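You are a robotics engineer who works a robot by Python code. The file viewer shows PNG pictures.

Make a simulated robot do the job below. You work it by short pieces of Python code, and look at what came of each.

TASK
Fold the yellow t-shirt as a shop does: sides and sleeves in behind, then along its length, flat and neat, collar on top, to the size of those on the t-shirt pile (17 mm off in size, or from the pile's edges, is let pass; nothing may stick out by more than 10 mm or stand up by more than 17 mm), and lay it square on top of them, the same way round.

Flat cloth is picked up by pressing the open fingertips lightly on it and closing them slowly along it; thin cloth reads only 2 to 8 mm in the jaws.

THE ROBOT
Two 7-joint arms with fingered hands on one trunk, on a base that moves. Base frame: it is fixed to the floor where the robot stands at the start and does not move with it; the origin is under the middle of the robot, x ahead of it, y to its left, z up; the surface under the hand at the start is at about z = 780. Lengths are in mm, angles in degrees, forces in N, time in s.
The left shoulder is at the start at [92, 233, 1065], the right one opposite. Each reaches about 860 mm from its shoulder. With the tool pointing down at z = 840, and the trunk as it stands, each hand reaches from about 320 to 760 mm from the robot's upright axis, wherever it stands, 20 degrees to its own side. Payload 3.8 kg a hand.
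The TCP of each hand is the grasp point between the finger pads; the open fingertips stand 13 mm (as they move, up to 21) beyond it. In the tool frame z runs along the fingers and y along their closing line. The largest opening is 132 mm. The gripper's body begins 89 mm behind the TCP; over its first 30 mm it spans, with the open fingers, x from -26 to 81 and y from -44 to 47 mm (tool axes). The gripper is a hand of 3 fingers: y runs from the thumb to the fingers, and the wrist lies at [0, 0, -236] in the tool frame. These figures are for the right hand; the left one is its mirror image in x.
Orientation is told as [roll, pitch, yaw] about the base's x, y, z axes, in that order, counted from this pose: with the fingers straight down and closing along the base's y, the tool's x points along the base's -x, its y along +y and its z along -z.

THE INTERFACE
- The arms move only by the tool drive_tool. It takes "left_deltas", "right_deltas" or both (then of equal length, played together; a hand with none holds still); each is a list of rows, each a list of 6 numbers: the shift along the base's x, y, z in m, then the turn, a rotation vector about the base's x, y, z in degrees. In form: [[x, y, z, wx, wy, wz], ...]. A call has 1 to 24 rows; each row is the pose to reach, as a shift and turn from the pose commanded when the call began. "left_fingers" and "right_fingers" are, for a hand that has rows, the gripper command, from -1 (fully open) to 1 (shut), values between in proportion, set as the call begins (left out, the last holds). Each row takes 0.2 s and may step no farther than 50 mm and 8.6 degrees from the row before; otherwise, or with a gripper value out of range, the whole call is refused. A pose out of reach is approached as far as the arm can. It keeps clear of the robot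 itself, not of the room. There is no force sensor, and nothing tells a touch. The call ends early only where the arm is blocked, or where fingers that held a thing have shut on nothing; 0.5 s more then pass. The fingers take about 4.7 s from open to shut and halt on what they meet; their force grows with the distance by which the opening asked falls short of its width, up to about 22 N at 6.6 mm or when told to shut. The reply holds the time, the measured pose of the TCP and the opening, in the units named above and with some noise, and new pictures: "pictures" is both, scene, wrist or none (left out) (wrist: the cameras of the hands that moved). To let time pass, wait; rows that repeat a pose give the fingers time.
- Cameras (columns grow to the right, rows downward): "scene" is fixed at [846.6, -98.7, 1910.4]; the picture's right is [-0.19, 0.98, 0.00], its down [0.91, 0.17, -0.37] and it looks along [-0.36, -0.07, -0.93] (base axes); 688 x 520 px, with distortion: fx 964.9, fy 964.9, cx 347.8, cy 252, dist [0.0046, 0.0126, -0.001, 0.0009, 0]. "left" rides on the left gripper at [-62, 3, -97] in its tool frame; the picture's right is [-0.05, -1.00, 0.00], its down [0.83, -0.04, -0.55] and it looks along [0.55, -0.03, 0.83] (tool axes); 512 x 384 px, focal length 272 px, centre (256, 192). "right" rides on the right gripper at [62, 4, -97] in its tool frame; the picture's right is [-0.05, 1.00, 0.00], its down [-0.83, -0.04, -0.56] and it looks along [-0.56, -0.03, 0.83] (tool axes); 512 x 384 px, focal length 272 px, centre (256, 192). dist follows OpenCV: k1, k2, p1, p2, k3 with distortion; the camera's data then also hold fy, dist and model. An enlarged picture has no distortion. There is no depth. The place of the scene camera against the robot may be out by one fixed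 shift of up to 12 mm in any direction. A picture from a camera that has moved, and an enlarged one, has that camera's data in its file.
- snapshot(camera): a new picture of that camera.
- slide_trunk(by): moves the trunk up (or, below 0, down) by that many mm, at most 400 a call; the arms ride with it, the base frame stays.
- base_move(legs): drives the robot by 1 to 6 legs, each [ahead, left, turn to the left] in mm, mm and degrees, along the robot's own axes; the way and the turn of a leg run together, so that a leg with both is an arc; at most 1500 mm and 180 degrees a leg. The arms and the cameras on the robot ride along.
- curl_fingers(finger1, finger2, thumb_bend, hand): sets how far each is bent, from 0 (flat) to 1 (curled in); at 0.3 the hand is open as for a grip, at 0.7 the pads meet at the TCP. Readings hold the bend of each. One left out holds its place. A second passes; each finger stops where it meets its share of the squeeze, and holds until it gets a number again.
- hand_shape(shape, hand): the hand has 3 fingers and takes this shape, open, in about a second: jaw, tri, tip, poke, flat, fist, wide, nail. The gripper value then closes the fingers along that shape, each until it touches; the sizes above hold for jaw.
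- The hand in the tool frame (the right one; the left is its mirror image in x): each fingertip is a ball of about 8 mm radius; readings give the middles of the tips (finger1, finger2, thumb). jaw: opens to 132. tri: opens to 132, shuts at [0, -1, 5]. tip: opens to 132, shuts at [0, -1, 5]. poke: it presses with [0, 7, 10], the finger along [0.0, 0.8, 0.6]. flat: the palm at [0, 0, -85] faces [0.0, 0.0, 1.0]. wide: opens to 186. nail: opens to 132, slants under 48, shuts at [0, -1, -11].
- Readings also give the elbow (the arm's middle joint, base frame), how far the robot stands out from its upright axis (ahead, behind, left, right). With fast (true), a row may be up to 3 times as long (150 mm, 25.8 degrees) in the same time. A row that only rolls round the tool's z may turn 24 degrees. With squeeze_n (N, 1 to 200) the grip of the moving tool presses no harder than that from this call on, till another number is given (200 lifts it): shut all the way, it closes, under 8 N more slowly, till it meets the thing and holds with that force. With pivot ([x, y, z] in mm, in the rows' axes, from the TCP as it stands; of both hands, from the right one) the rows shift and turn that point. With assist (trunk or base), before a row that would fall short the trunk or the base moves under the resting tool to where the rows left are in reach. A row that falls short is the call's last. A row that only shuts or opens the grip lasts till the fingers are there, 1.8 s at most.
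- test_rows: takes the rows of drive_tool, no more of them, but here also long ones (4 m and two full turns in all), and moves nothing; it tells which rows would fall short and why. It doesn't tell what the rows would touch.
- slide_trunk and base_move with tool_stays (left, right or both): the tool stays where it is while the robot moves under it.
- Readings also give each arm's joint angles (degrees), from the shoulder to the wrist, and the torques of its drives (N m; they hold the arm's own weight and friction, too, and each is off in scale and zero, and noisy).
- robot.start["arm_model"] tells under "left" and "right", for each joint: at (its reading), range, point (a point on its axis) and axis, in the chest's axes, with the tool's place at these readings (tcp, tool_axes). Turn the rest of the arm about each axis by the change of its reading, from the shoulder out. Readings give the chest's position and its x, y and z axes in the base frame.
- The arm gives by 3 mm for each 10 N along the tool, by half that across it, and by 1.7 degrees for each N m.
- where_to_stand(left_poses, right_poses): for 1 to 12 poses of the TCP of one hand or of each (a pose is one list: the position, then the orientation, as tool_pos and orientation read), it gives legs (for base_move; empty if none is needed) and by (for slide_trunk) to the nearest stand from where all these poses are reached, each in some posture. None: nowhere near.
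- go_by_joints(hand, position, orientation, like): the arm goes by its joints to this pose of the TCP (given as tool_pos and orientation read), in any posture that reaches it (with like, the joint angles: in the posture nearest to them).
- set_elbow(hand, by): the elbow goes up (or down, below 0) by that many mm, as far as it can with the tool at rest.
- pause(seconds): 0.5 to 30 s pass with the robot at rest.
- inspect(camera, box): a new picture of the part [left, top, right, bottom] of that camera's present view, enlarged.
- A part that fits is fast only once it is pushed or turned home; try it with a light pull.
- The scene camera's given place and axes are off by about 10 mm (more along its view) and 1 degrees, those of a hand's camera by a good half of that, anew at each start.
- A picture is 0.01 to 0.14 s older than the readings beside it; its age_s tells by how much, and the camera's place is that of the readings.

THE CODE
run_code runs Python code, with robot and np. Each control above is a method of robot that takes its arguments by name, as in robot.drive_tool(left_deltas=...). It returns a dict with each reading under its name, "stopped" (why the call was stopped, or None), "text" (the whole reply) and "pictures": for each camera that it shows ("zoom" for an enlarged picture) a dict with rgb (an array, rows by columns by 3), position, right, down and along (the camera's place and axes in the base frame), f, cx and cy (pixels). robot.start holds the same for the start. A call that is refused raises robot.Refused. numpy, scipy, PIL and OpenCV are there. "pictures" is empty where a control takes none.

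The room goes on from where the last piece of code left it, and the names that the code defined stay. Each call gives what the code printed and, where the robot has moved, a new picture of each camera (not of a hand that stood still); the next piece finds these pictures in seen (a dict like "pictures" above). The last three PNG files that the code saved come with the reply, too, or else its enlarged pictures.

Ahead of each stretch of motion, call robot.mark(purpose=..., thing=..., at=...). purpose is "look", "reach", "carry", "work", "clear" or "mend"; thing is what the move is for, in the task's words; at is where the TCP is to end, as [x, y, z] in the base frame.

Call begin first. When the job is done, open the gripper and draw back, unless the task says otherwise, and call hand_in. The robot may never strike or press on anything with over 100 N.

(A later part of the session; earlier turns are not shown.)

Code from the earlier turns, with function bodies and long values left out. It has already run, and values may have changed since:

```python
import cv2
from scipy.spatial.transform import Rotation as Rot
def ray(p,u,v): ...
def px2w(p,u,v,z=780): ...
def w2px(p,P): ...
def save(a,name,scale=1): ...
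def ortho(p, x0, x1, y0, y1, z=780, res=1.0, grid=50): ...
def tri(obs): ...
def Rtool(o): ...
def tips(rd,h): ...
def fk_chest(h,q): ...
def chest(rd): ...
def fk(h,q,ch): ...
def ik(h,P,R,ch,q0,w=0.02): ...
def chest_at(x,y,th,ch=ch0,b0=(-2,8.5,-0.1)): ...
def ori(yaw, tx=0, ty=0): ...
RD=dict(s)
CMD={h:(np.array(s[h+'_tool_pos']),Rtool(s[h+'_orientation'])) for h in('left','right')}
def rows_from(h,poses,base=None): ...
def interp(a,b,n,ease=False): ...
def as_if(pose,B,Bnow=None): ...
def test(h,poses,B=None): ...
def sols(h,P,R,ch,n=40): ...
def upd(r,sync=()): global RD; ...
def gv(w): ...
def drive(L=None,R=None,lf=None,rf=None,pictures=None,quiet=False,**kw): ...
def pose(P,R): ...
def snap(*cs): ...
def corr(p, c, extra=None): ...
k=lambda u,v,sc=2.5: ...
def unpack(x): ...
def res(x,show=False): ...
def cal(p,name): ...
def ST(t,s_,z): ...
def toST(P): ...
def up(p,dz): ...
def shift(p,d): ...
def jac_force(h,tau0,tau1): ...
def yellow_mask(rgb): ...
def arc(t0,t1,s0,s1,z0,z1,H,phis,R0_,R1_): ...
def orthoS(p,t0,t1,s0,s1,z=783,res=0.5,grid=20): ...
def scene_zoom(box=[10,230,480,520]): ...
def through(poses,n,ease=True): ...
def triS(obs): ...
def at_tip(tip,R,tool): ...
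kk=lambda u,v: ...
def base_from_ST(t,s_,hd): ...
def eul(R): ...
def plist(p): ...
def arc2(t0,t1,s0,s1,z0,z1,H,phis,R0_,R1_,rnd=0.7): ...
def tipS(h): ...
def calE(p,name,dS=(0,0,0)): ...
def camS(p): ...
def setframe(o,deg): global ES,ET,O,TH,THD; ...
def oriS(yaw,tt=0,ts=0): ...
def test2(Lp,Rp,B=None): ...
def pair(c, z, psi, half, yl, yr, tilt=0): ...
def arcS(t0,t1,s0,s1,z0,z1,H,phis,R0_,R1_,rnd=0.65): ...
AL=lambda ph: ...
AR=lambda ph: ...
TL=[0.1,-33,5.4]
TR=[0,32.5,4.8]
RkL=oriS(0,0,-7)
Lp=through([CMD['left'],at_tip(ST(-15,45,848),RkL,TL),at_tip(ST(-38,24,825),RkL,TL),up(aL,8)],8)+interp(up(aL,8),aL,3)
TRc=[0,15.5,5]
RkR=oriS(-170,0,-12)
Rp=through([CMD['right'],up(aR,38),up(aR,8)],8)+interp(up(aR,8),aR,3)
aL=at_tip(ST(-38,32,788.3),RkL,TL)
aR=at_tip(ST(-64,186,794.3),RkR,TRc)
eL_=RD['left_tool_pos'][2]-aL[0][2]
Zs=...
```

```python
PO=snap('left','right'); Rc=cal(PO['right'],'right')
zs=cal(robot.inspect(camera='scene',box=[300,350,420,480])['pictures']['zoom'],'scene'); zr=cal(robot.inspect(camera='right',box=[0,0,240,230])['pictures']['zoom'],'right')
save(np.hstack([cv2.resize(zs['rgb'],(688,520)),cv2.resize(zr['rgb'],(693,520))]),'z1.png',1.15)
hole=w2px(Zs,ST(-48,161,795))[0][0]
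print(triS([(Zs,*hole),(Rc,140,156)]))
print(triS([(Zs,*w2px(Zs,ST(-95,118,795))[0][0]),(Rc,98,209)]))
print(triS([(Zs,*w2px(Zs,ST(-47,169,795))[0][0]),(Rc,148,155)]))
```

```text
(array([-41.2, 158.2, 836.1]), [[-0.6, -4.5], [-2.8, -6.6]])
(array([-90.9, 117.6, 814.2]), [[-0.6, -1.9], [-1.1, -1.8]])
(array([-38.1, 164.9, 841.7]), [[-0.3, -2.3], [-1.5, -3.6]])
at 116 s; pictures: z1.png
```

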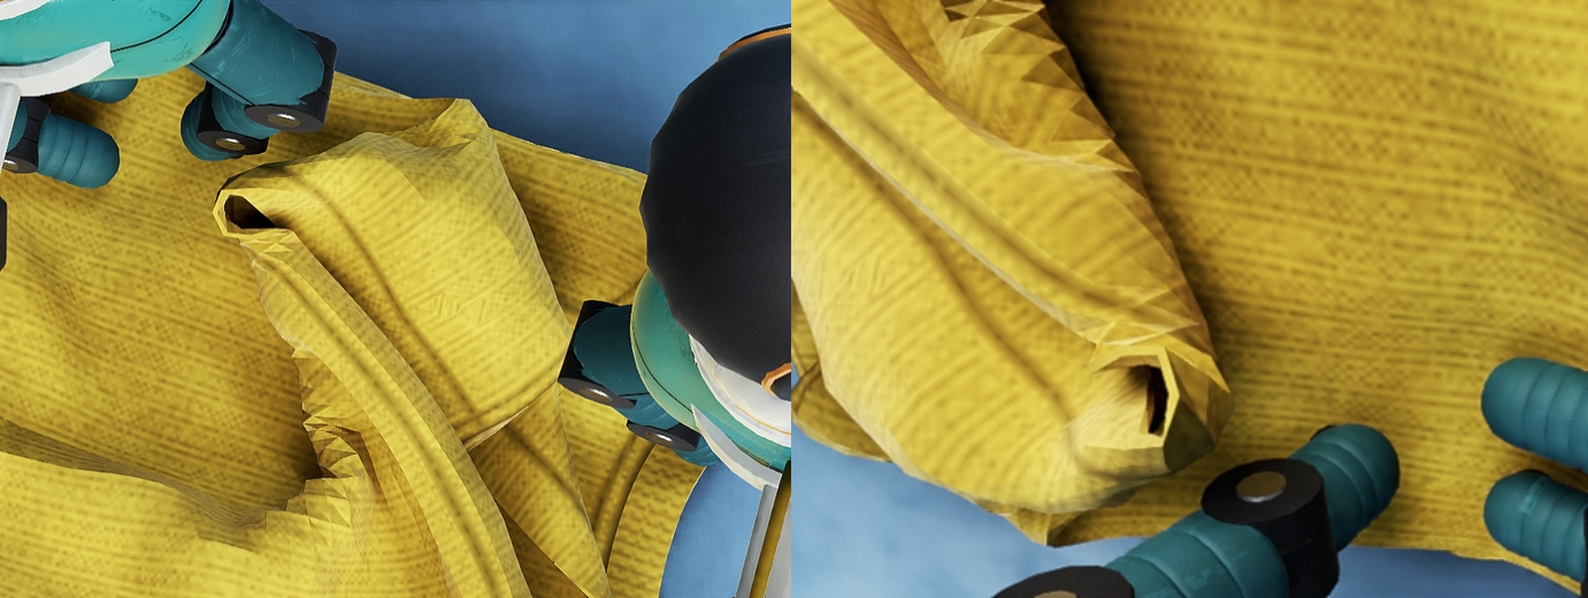

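```python
Rg=oriS(-158,0,-18)
# lean about the hand's own x: rebuild with yaw first
def oriH(yaw,lean):  # lean>0: fingers' side (tool +y) higher
    return oriS(yaw)@Rot.from_euler('x',lean,degrees=True).as_matrix()
for ln in(18,-18): print(ln,(oriH(-158,ln)@np.array([0,30,5])).round(1))
Rg=oriH(-158,18) if (oriH(-158,18)@np.array([0,30,0]))[2]<0 else oriH(-158,-18)
g=pose(ST(-47,149,828)-Rg@np.array([0,0,5.]),Rg)
robot.mark(purpose='mend',thing='yellow t-shirt, flipped hem corner',at=g[0].round().tolist())
c=CMD['right']
Rp=through([c,pose(c[0]+ST(-6,10,22)-ST(0,0,0),c[1]),pose(ST(-66,196,868),oriS(-165,0,-14)),pose(g[0]+ST(2,6,36)-ST(0,0,0),Rg),g],14)
c=CMD['left']
Lp=through([c,pose(c[0]+ST(0,-6,22)-ST(0,0,0),c[1]),pose(ST(10,-5,858),oriS(0,0,-4)),pose(ST(70,25,862),oriS(0,0,0))],12)
Lp+=[Lp[-1]]*2
print(test2(Lp,Rp))
r=drive(L=Lp,R=Rp,rf=gv(44))
print(tipS('left'),tipS('right'))
PO=snap('left','right'); save(np.hstack([PO['left']['rgb'],PO['right']['rgb']]),'z2.png',1.5)
```

```text
18 [  6.6 -26.2 -14. ]
-18 [  7.3 -29.2   4.5]
every row is in reach
left t 119.1 pos [740.4, -66.6, 863.0] err [-0.5  0.1  1. ] ori [0.1, -0.1, -7.9] w 48.1 tips [[-12.3, 32.5, 4.9], [12.6, 31.8, 4.4], [0.4, -32.9, 4.2]] 
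   q [92.4, 80.4, -74.0, 102.1, -86.5, 80.2, -41.9] tau [6.87, 9.37, 5.95, 1.51, -0.03, 0.07, 0.0]
right t 119.1 pos [607.9, -174.6, 833.5] err [-0.4  0.3  0.7] ori [-17.8, 0.1, -166.1] w 44.7 tips [[12.4, 30.0, 4.8], [-12.0, 30.6, 4.9], [0.0, -31.0, 4.5]] 
   q [125.8, 16.5, -104.0, 82.9, 120.5, -47.6, 141.7] tau [19.6, 7.75, 5.23, -2.93, 0.09, 0.27, -0.04]
[array([ 82.,  -7., 858.]), array([ 57.,  -7., 859.]), array([ 69.,  58., 859.])] [array([-25., 171., 820.]), array([-48., 180., 819.]), array([-58., 122., 839.])]
at 119 s; pictures: scene, right, left, z2.png
```

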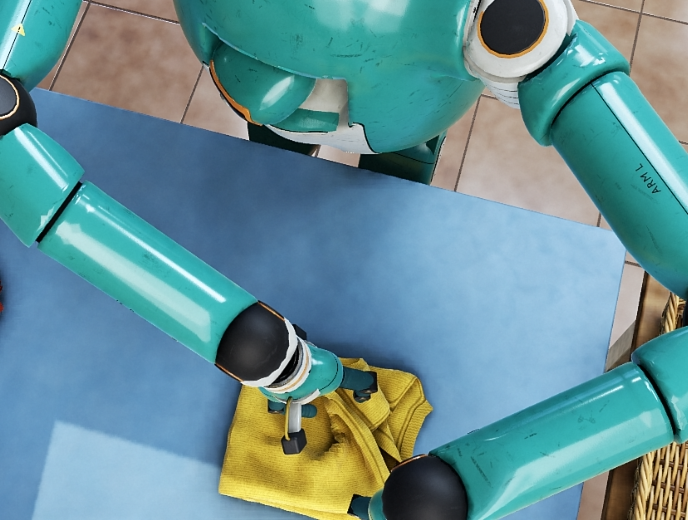

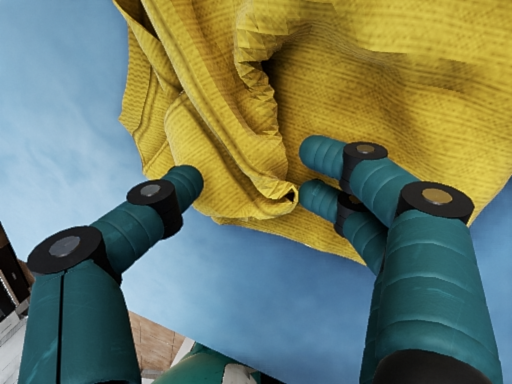

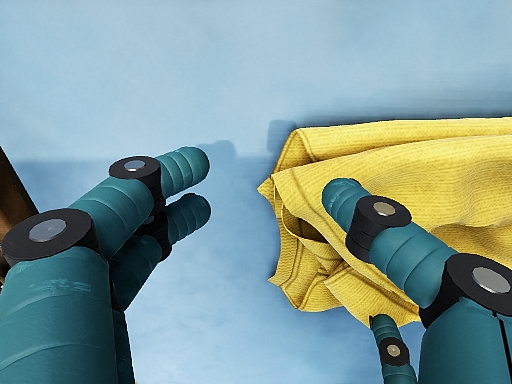

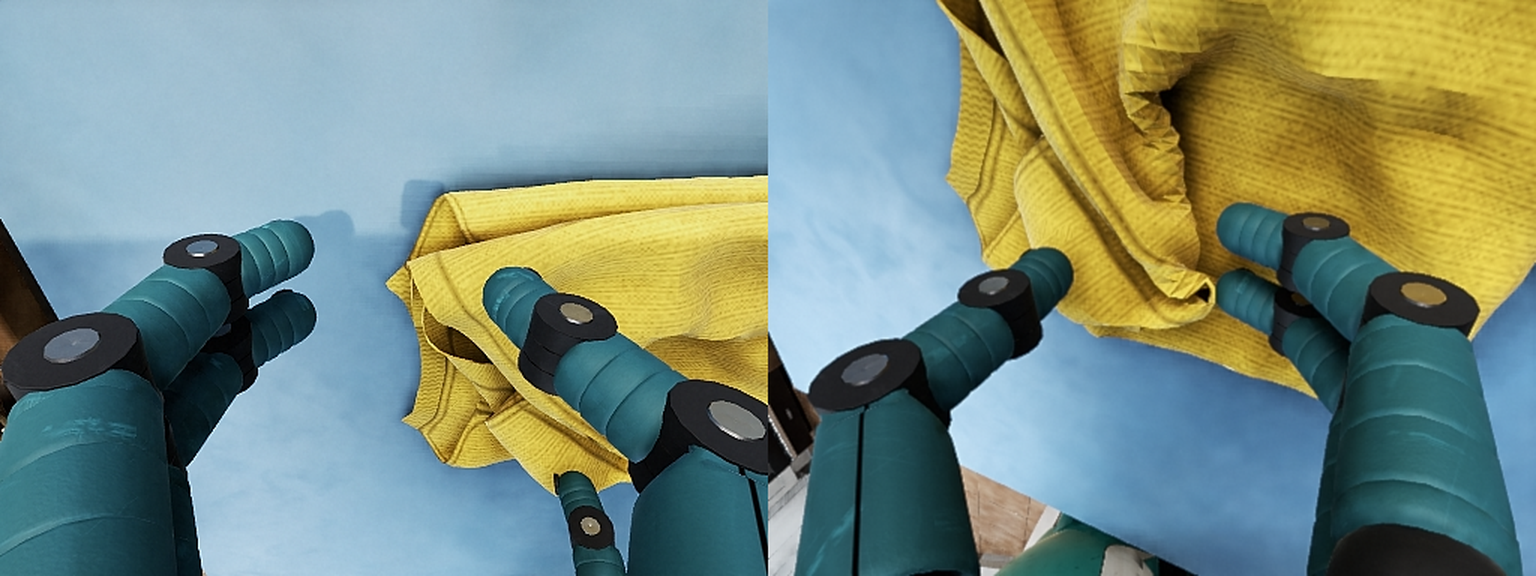

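```python
r=drive(R=[CMD['right']]*2,rf=1,squeeze_n=5)
PO=snap('left','right')
Zs=scene_zoom([200,300,480,520]); save(orthoS(Zs,-120,120,-30,300,res=0.3,z=795),'o_scene.png')
zl=cal(robot.inspect(camera='left',box=[240,100,400,260])['pictures']['zoom'],'left'); zr=robot.inspect(camera='right',box=[150,80,370,260])['pictures']['zoom']
save(np.hstack([zl['rgb'],zr['rgb']]),'z1.png',1.5)
```

```text
right t 122.4 pos [607.9, -174.7, 833.8] err [-0.4  0.2  1. ] ori [-17.8, 0.1, -166.1] w 0.0 tips [[12.4, 1.0, 6.0], [-11.9, 5.5, 6.4], [-0.2, -6.5, 4.3]] 
   q [125.9, 16.6, -104.0, 82.9, 120.6, -47.5, 141.8] tau [19.32, 7.87, 5.7, -3.3, 0.15, 0.22, -0.02]
at 122 s; pictures: scene, right, o_scene.png, z1.png
```

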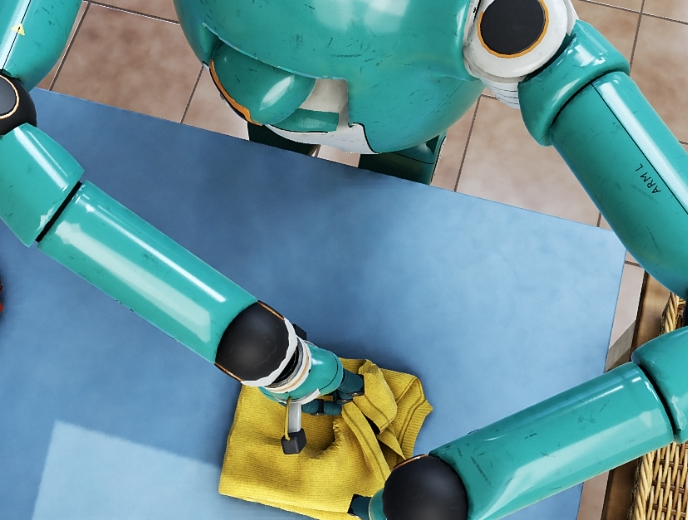

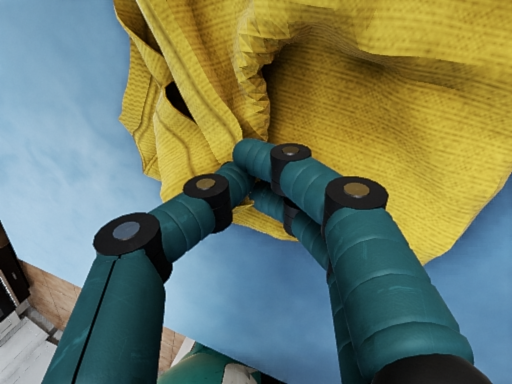

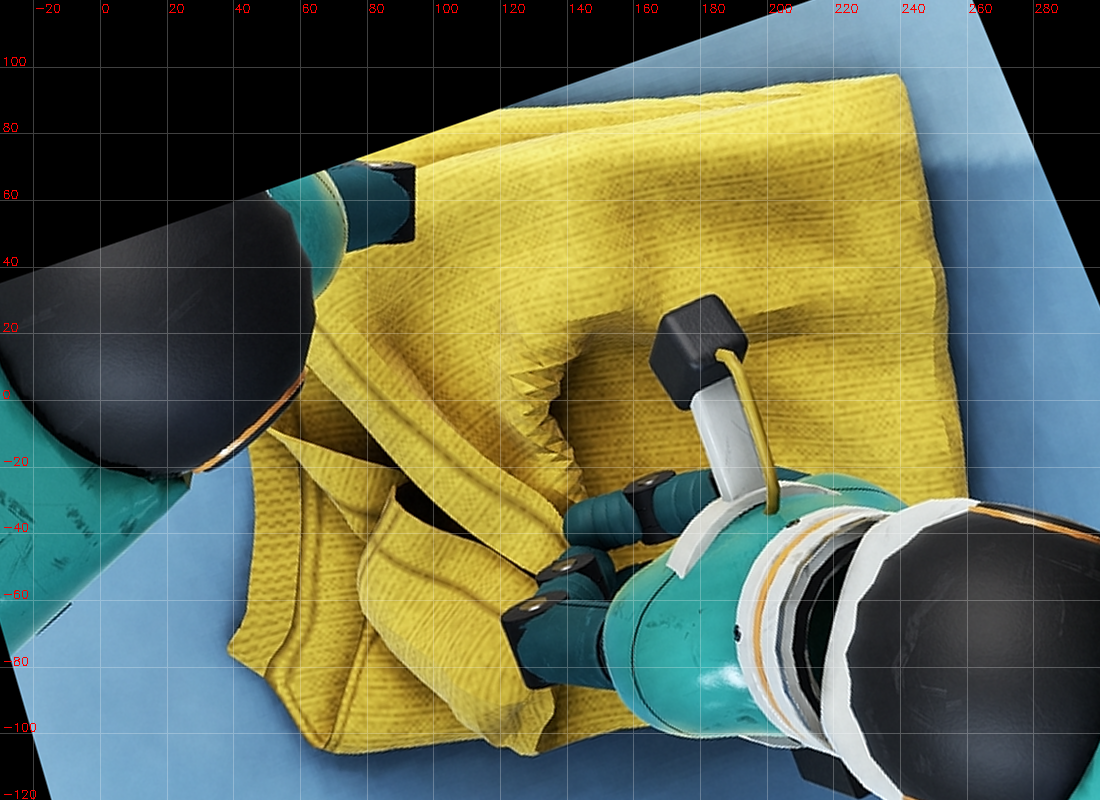

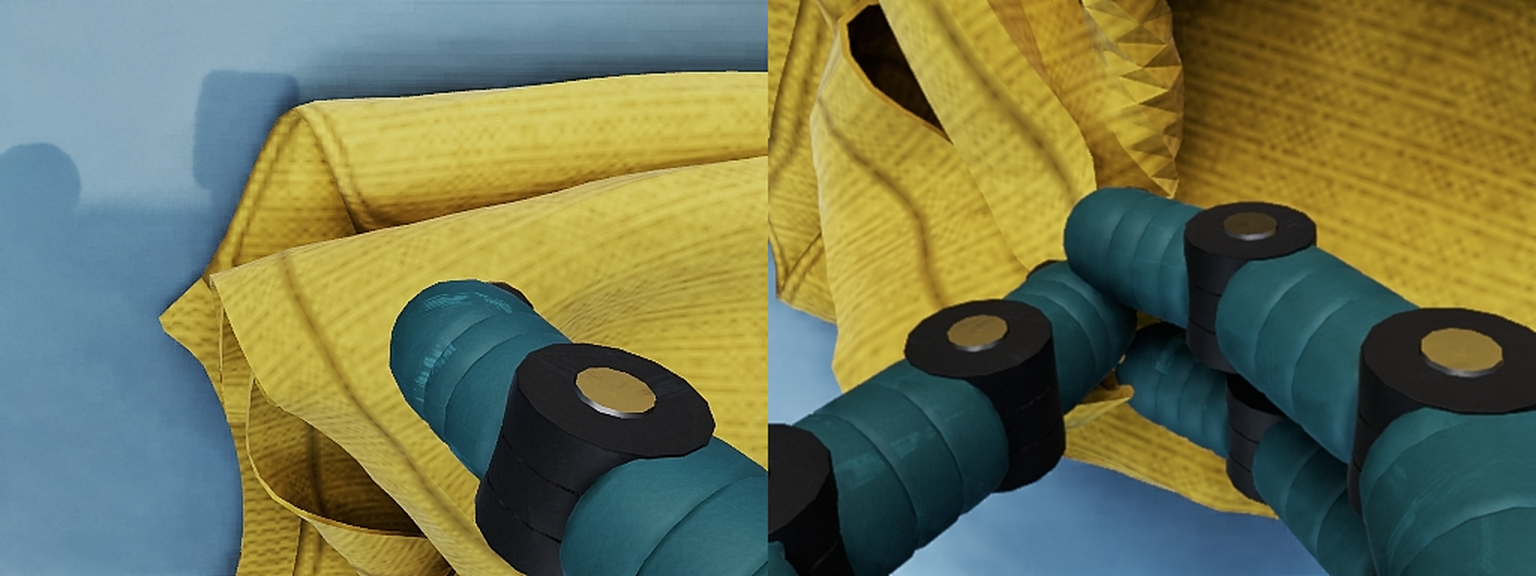

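```python
print(RD.keys())
r=robot.snapshot(camera='right')
print(r['text'][:1500])
from PIL import Image
Image.fromarray(r['pictures']['right']['rgb']).resize((1024,768),Image.LANCZOS).save('r.png')
r=robot.snapshot(camera='left')
Image.fromarray(r['pictures']['left']['rgb']).resize((1024,768),Image.LANCZOS).save('l.png')
r=robot.snapshot(camera='scene')
Image.fromarray(r['pictures']['scene']['rgb']).resize((1376,1040),Image.LANCZOS).save('s.png')
```

```text
dict_keys(['stopped', 'text', 'time_s', 'left_tool_pos', 'left_orientation', 'left_grip_width', 'left_shape', 'left_bend', 'left_fingertips', 'left_joint angles', 'left_joint torques', 'left_elbow', 'right_tool_pos', 'right_orientation', 'right_grip_width', 'right_shape', 'right_bend', 'right_fingertips', 'right_joint angles', 'right_joint torques', 'right_elbow', 'trunk travel left (down, up)', 'robot x, y, heading', 'stands out', 'chest position', 'chest axes', 'pictures', 'arm_model', "left joints allow a turn about the tool's z of", "right joints allow a turn about the tool's z of"])
taken
at 122 s; pictures: r.png, l.png, s.png
```

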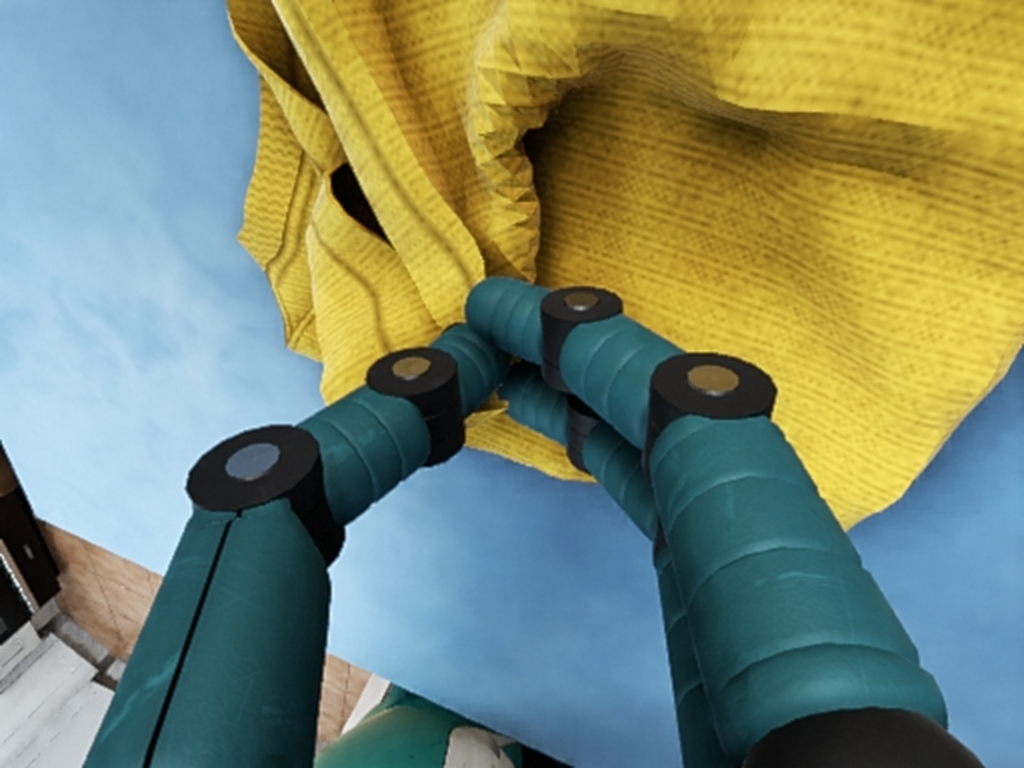

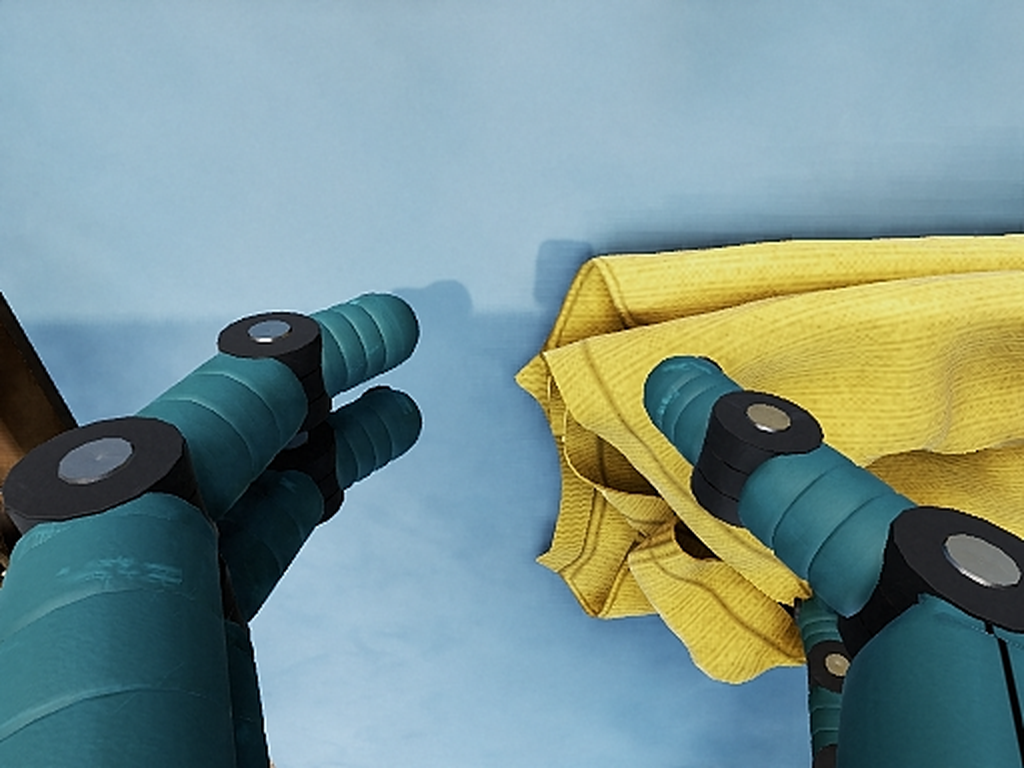

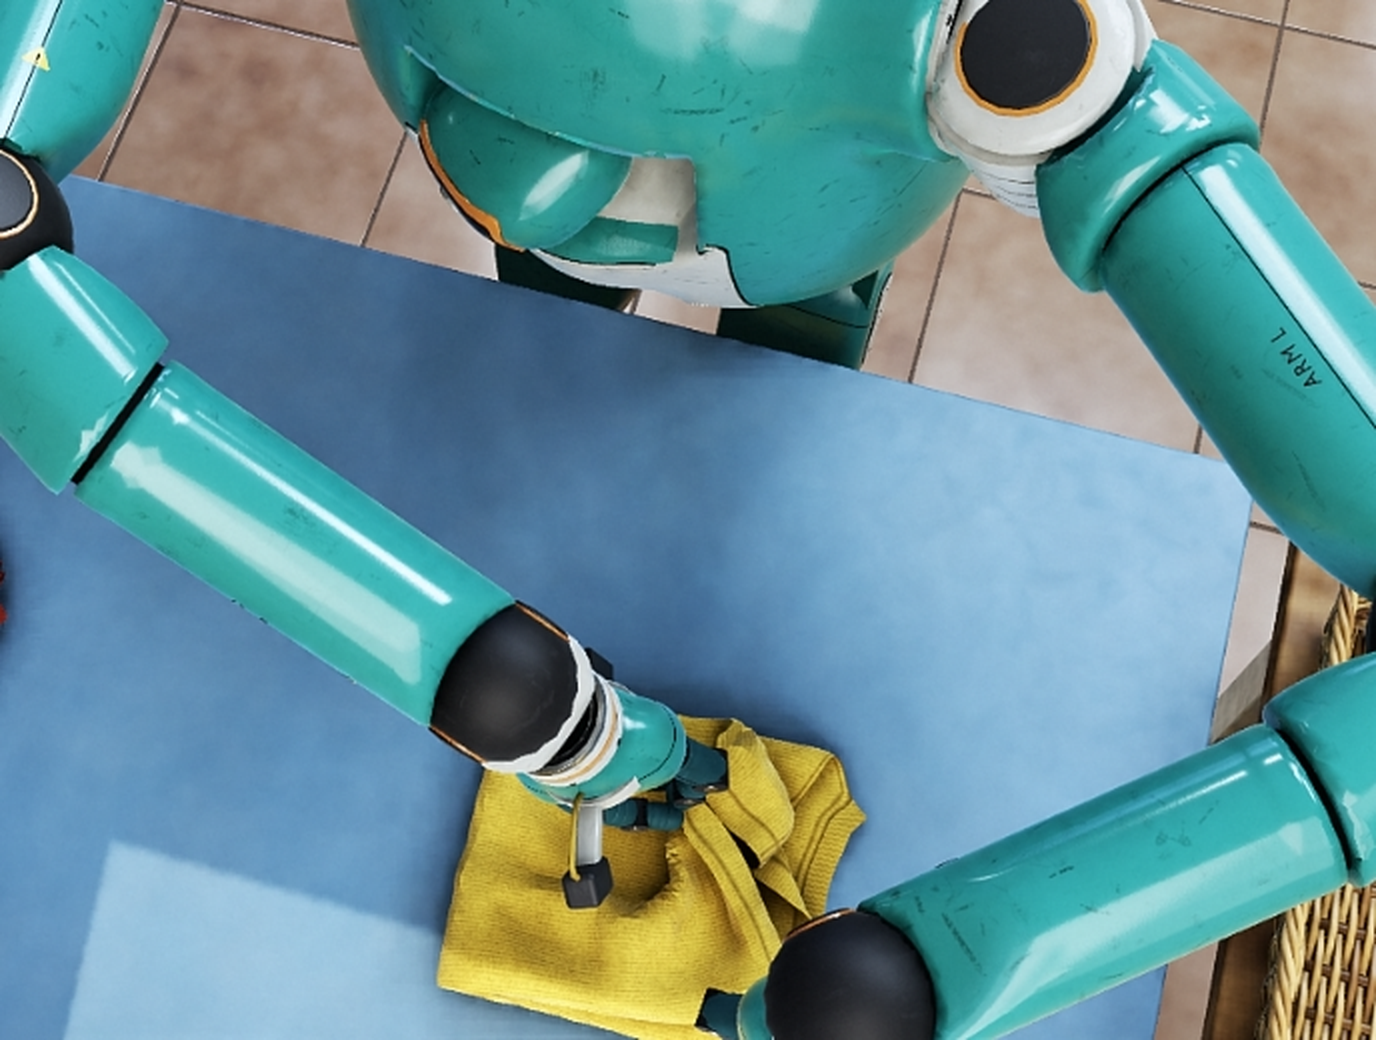

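```python
import inspect as _i
r=robot.inspect(camera='left',box=[250,160,450,350]); save(r['pictures']['zoom']['rgb'],'a.png')
r=robot.inspect(camera='scene',box=[200,330,460,520]); save(r['pictures']['zoom']['rgb'],'b.png')
r=robot.inspect(camera='right',box=[110,0,370,260]); save(r['pictures']['zoom']['rgb'],'c.png')
```

```text
at 122 s; pictures: a.png, b.png, c.png
```

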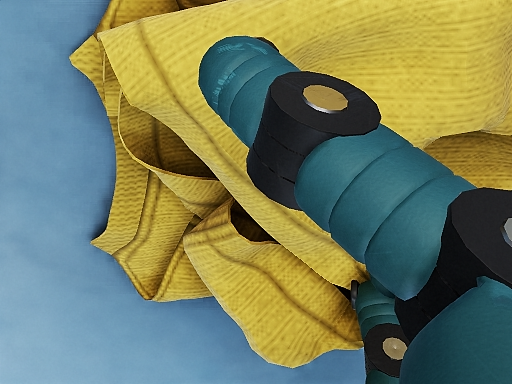

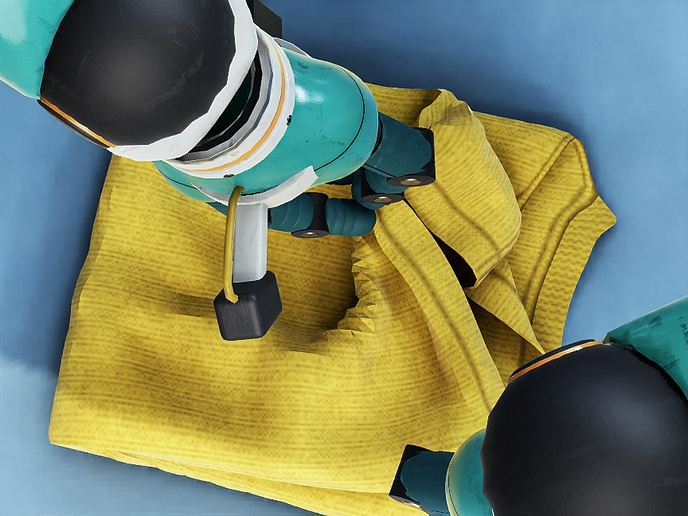

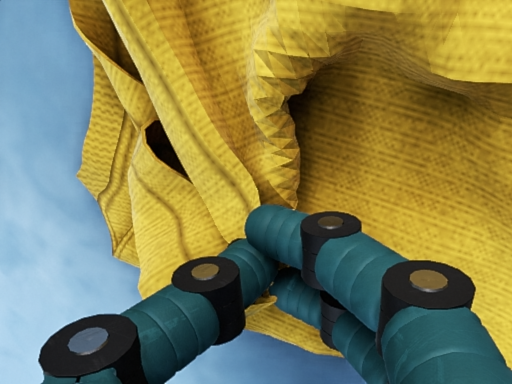

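```python
print(tipS('right'), toST(RD['right_tool_pos']))
Rr=oriH(-160,15)
p0=CMD['right']
tgt=pose(ST(-72,112,836),Rr)
print(test('right',interp(p0,tgt,4)))
robot.mark(purpose='mend',thing='flipped hem corner of the yellow t-shirt',at=list(map(float,ST(-100,58,815))))
r=drive(R=interp(p0,tgt,4,True))
S=snap('left','right')
save(S['right']['rgb'],'r.png',2); save(S['left']['rgb'],'l.png',2)
r=robot.inspect(camera='scene',box=[200,330,460,520]); save(r['pictures']['zoom']['rgb'],'b.png',1.5)
```

```text
[array([-36., 145., 828.]), array([-57., 158., 826.]), array([-50., 143., 832.])] [-46.88198352 150.33435968]
every row is in reach
right fingertips at the last pose, as now bent (base frame): [[599.0, -130.0, 830.0], [577.0, -140.0, 828.0], [586.0, -126.0, 833.0]]
right t 123.6 pos [587.4, -133.0, 836.3] err [-0.9  0.3  0.3] ori [-15.1, -0.1, -167.6] w 0.0 tips [[12.2, -0.6, 6.0], [-11.9, 5.5, 6.4], [-0.2, -6.5, 4.3]] 
   q [130.2, 9.1, -104.7, 79.9, 121.8, -48.0, 148.6] tau [18.6, 8.65, 4.89, -3.71, 0.07, 0.27, -0.02]
at 124 s; pictures: scene, right, r.png, l.png, b.png
```

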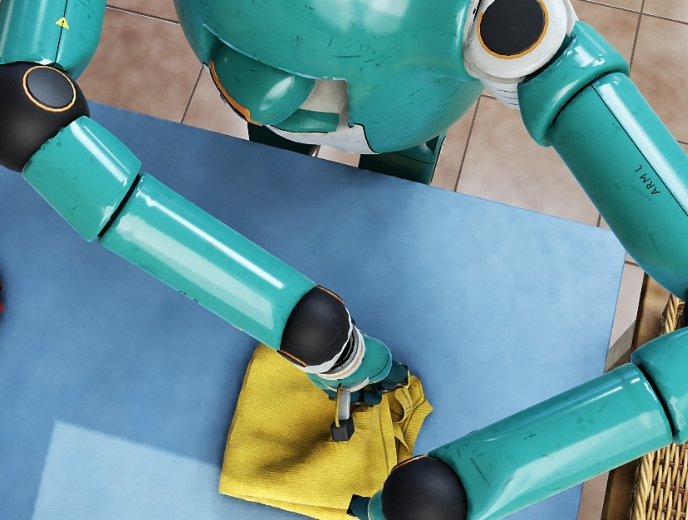

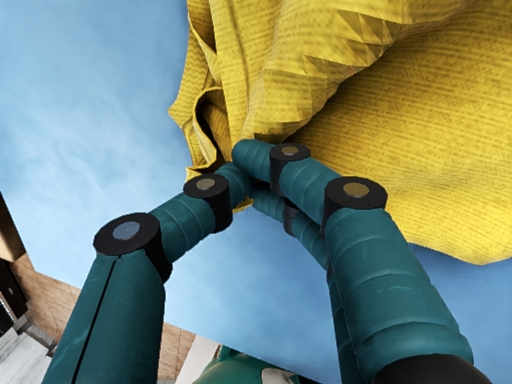

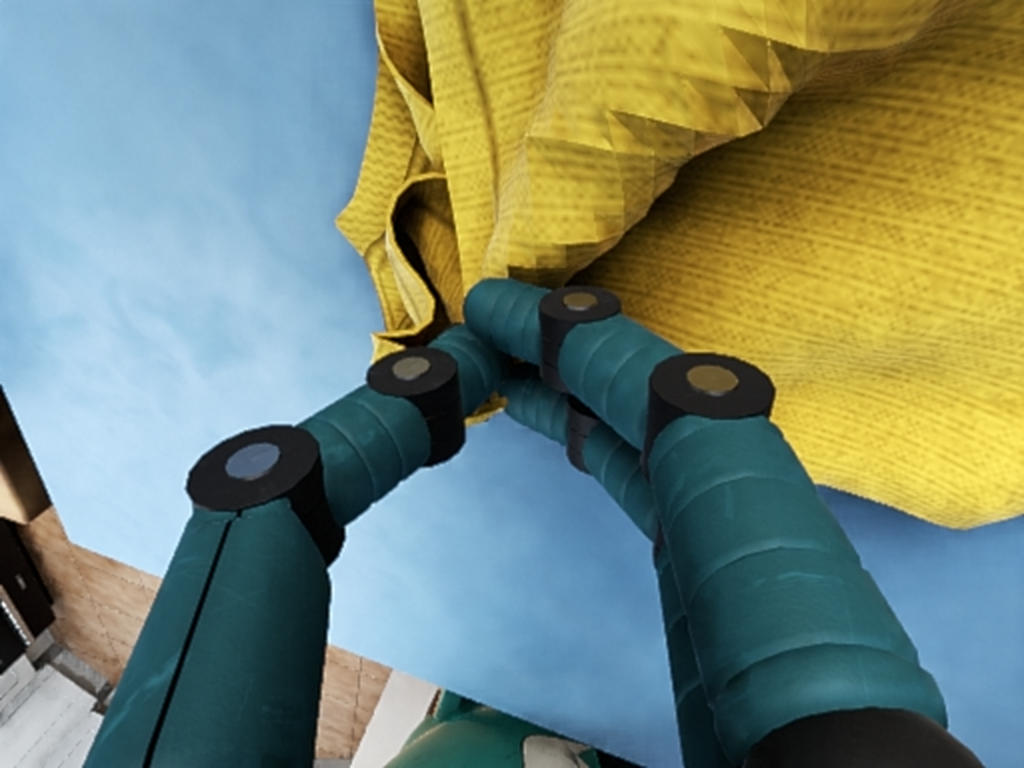

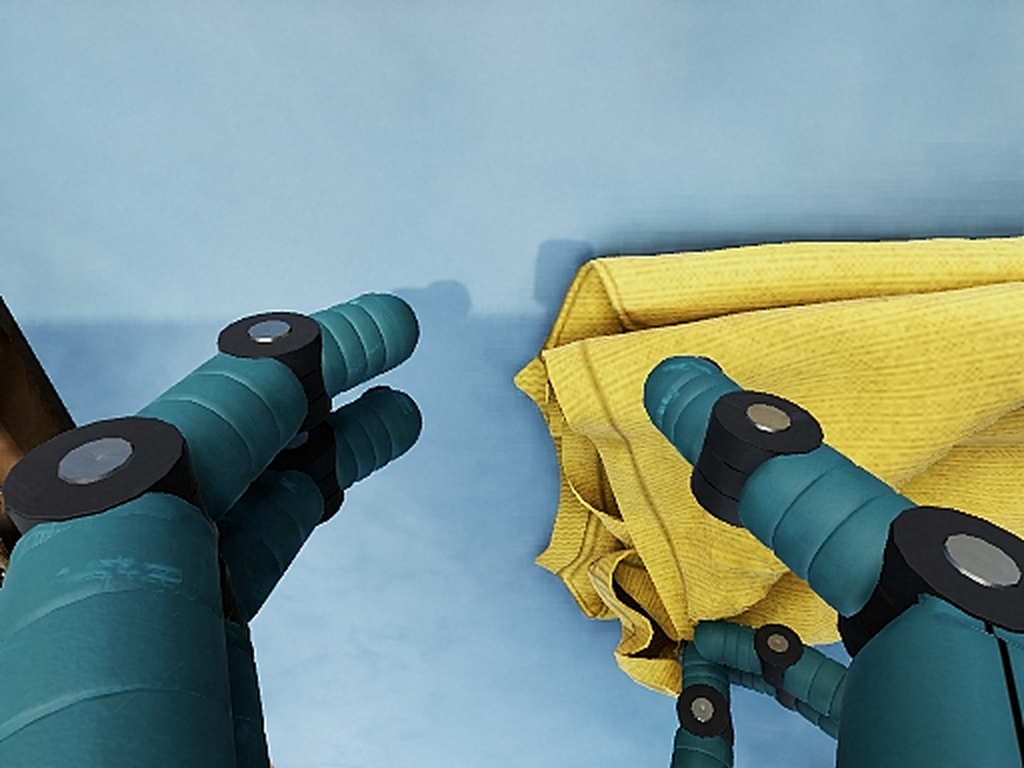

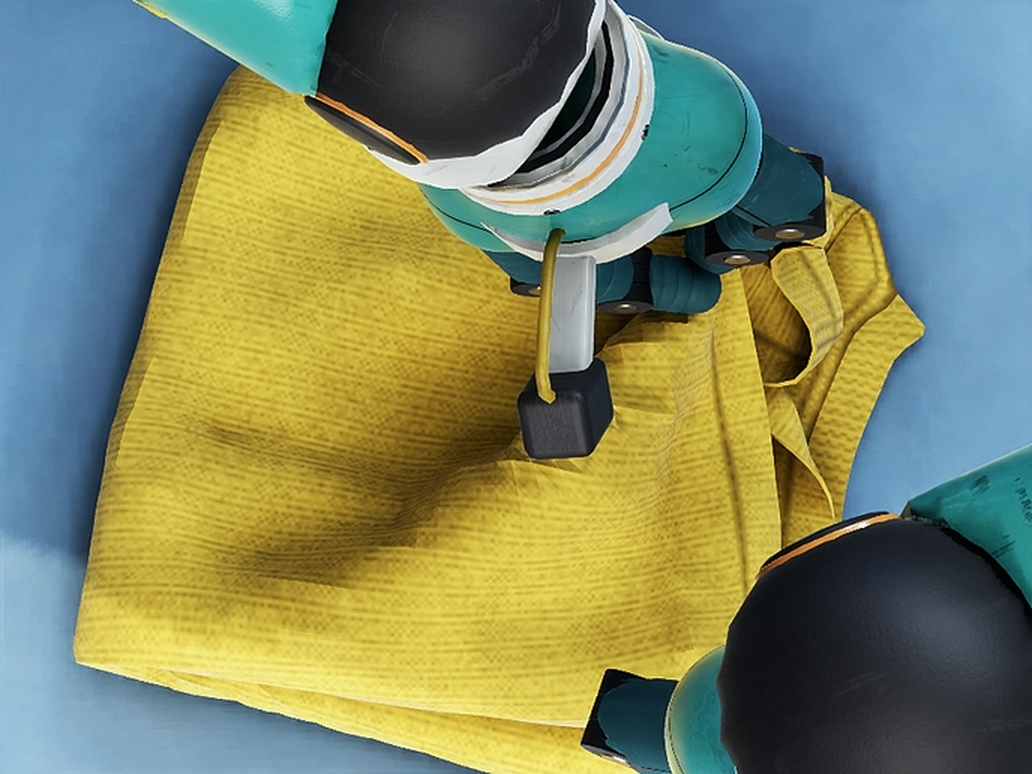

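```python
S=snap('left','right'); pl=cal(S['left'],'left'); pr=cal(S['right'],'right')
sc=scene_zoom([180,300,480,520])
a=orthoS(pl,-140,140,0,300,z=790,res=0.4); b=orthoS(sc,-140,140,0,300,z=790,res=0.4); c=orthoS(pr,-140,140,0,300,z=790,res=0.4)
save(a,'a.png',1.3); save(b,'b.png',1.3); save(c,'c.png',1.3)
print(tipS('right'),tipS('left'))
```

```text
[array([-62., 106., 831.]), array([-83., 119., 829.]), array([-76., 105., 834.])] [array([ 82.,  -7., 857.]), array([ 57.,  -6., 858.]), array([ 69.,  58., 858.])]
at 124 s; pictures: a.png, b.png, c.png
```

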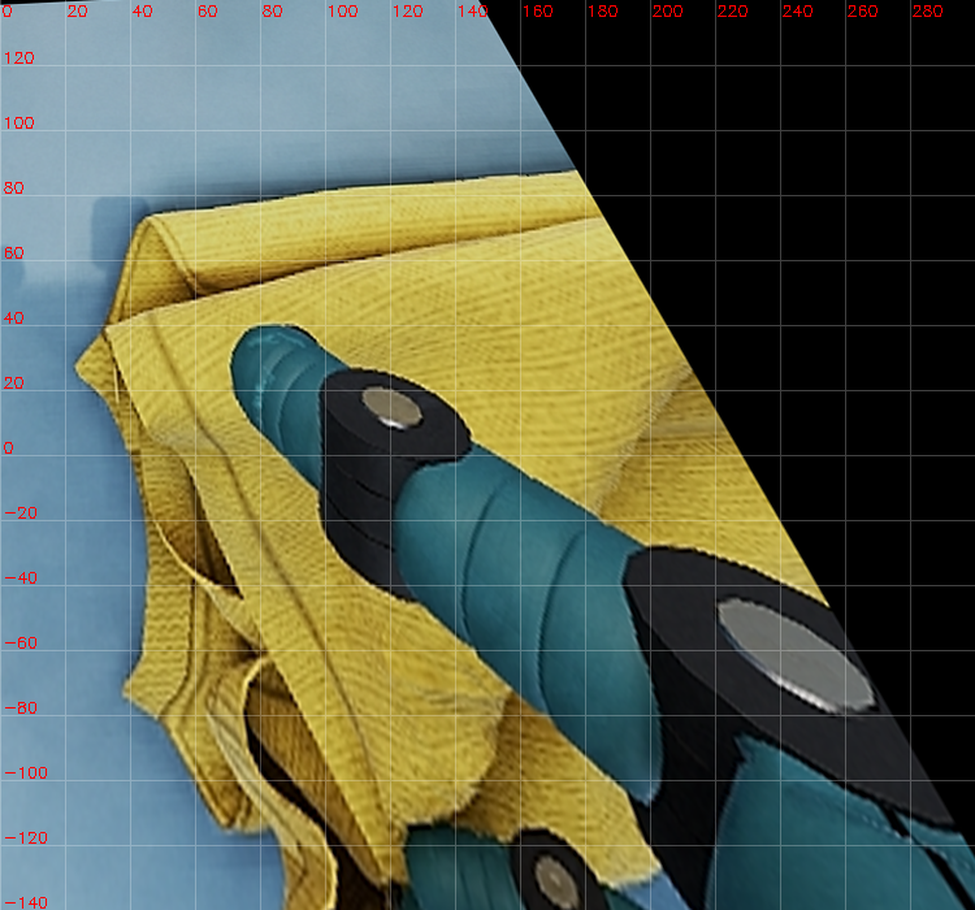

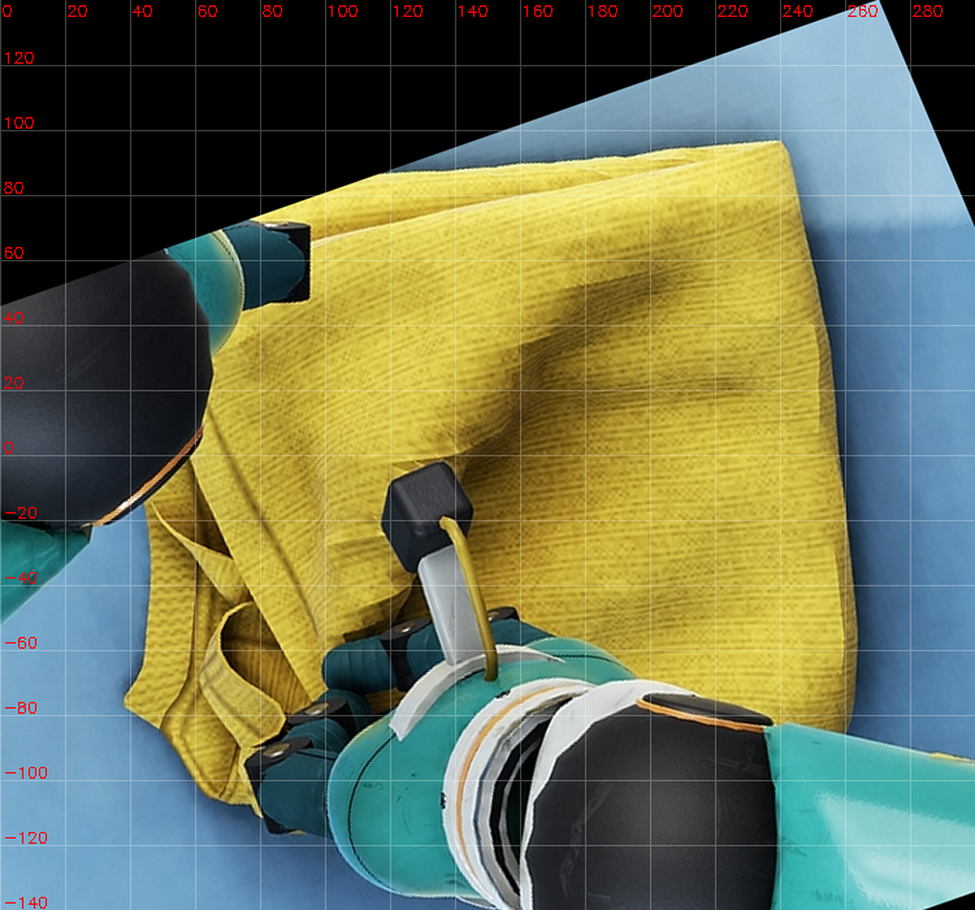

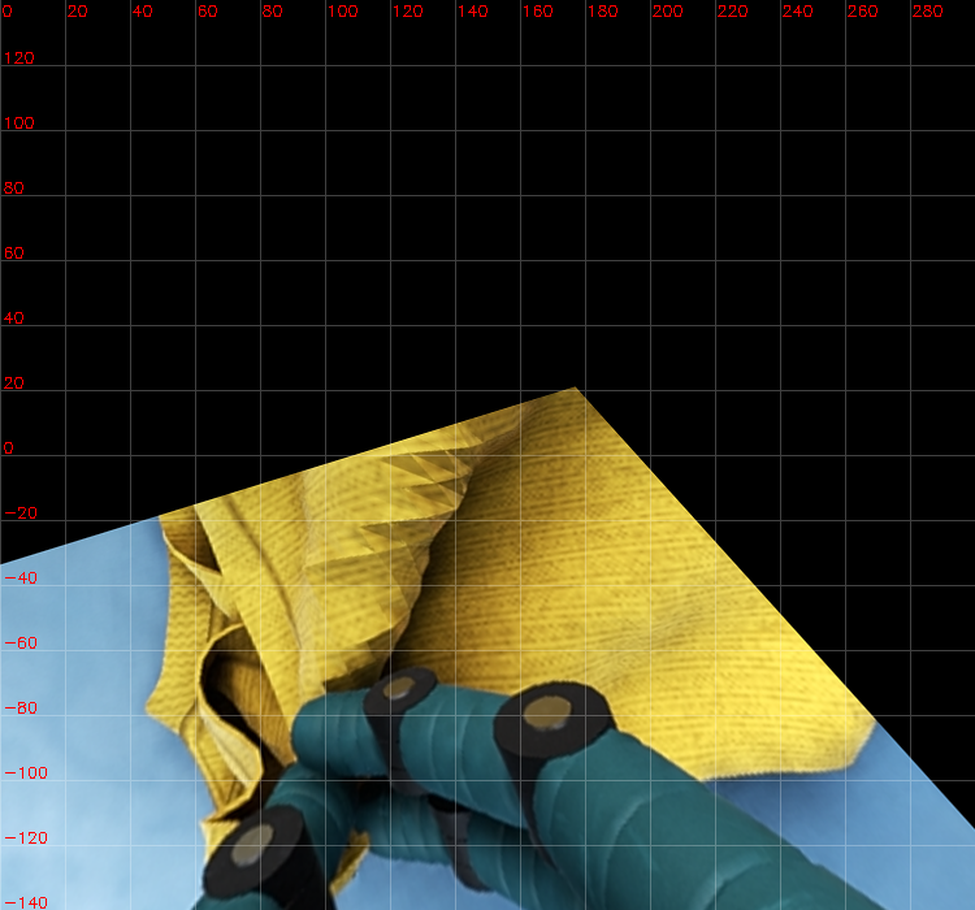

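```python
Rr=oriH(-164,12)
p0=CMD['right']
tgt=pose(ST(-92,70,826),Rr)
path=through([p0,pose(ST(-83,92,835),oriH(-162,13.5)),tgt],5)
print(test('right',path))
r=drive(R=path)
S=snap('left','right')
save(S['right']['rgb'],'r.png',2); save(S['left']['rgb'],'l.png',2)
r=robot.inspect(camera='scene',box=[200,330,460,520]); save(r['pictures']['zoom']['rgb'],'b.png',1.5)
print(tipS('right'))
```

```text
every row is in reach
right fingertips at the last pose, as now bent (base frame): [[585.0, -86.0, 821.0], [562.0, -95.0, 818.0], [573.0, -82.0, 823.0]]
right t 125.4 pos [574.1, -88.5, 827.3] err [-0.2  0.4  1.3] ori [-12.0, -0.2, -172.1] w 0.0 tips [[12.5, 0.1, 5.7], [-11.9, 5.5, 6.4], [-0.2, -6.5, 4.3]] 
   q [132.3, -0.4, -104.7, 72.1, 122.2, -50.2, 156.3] tau [16.61, 10.08, 4.89, -3.54, 0.1, 0.1, -0.04]
[array([-81.,  65., 822.]), array([-103.,   77.,  820.]), array([-94.,  63., 824.])]
at 126 s; pictures: scene, right, r.png, l.png, b.png
```

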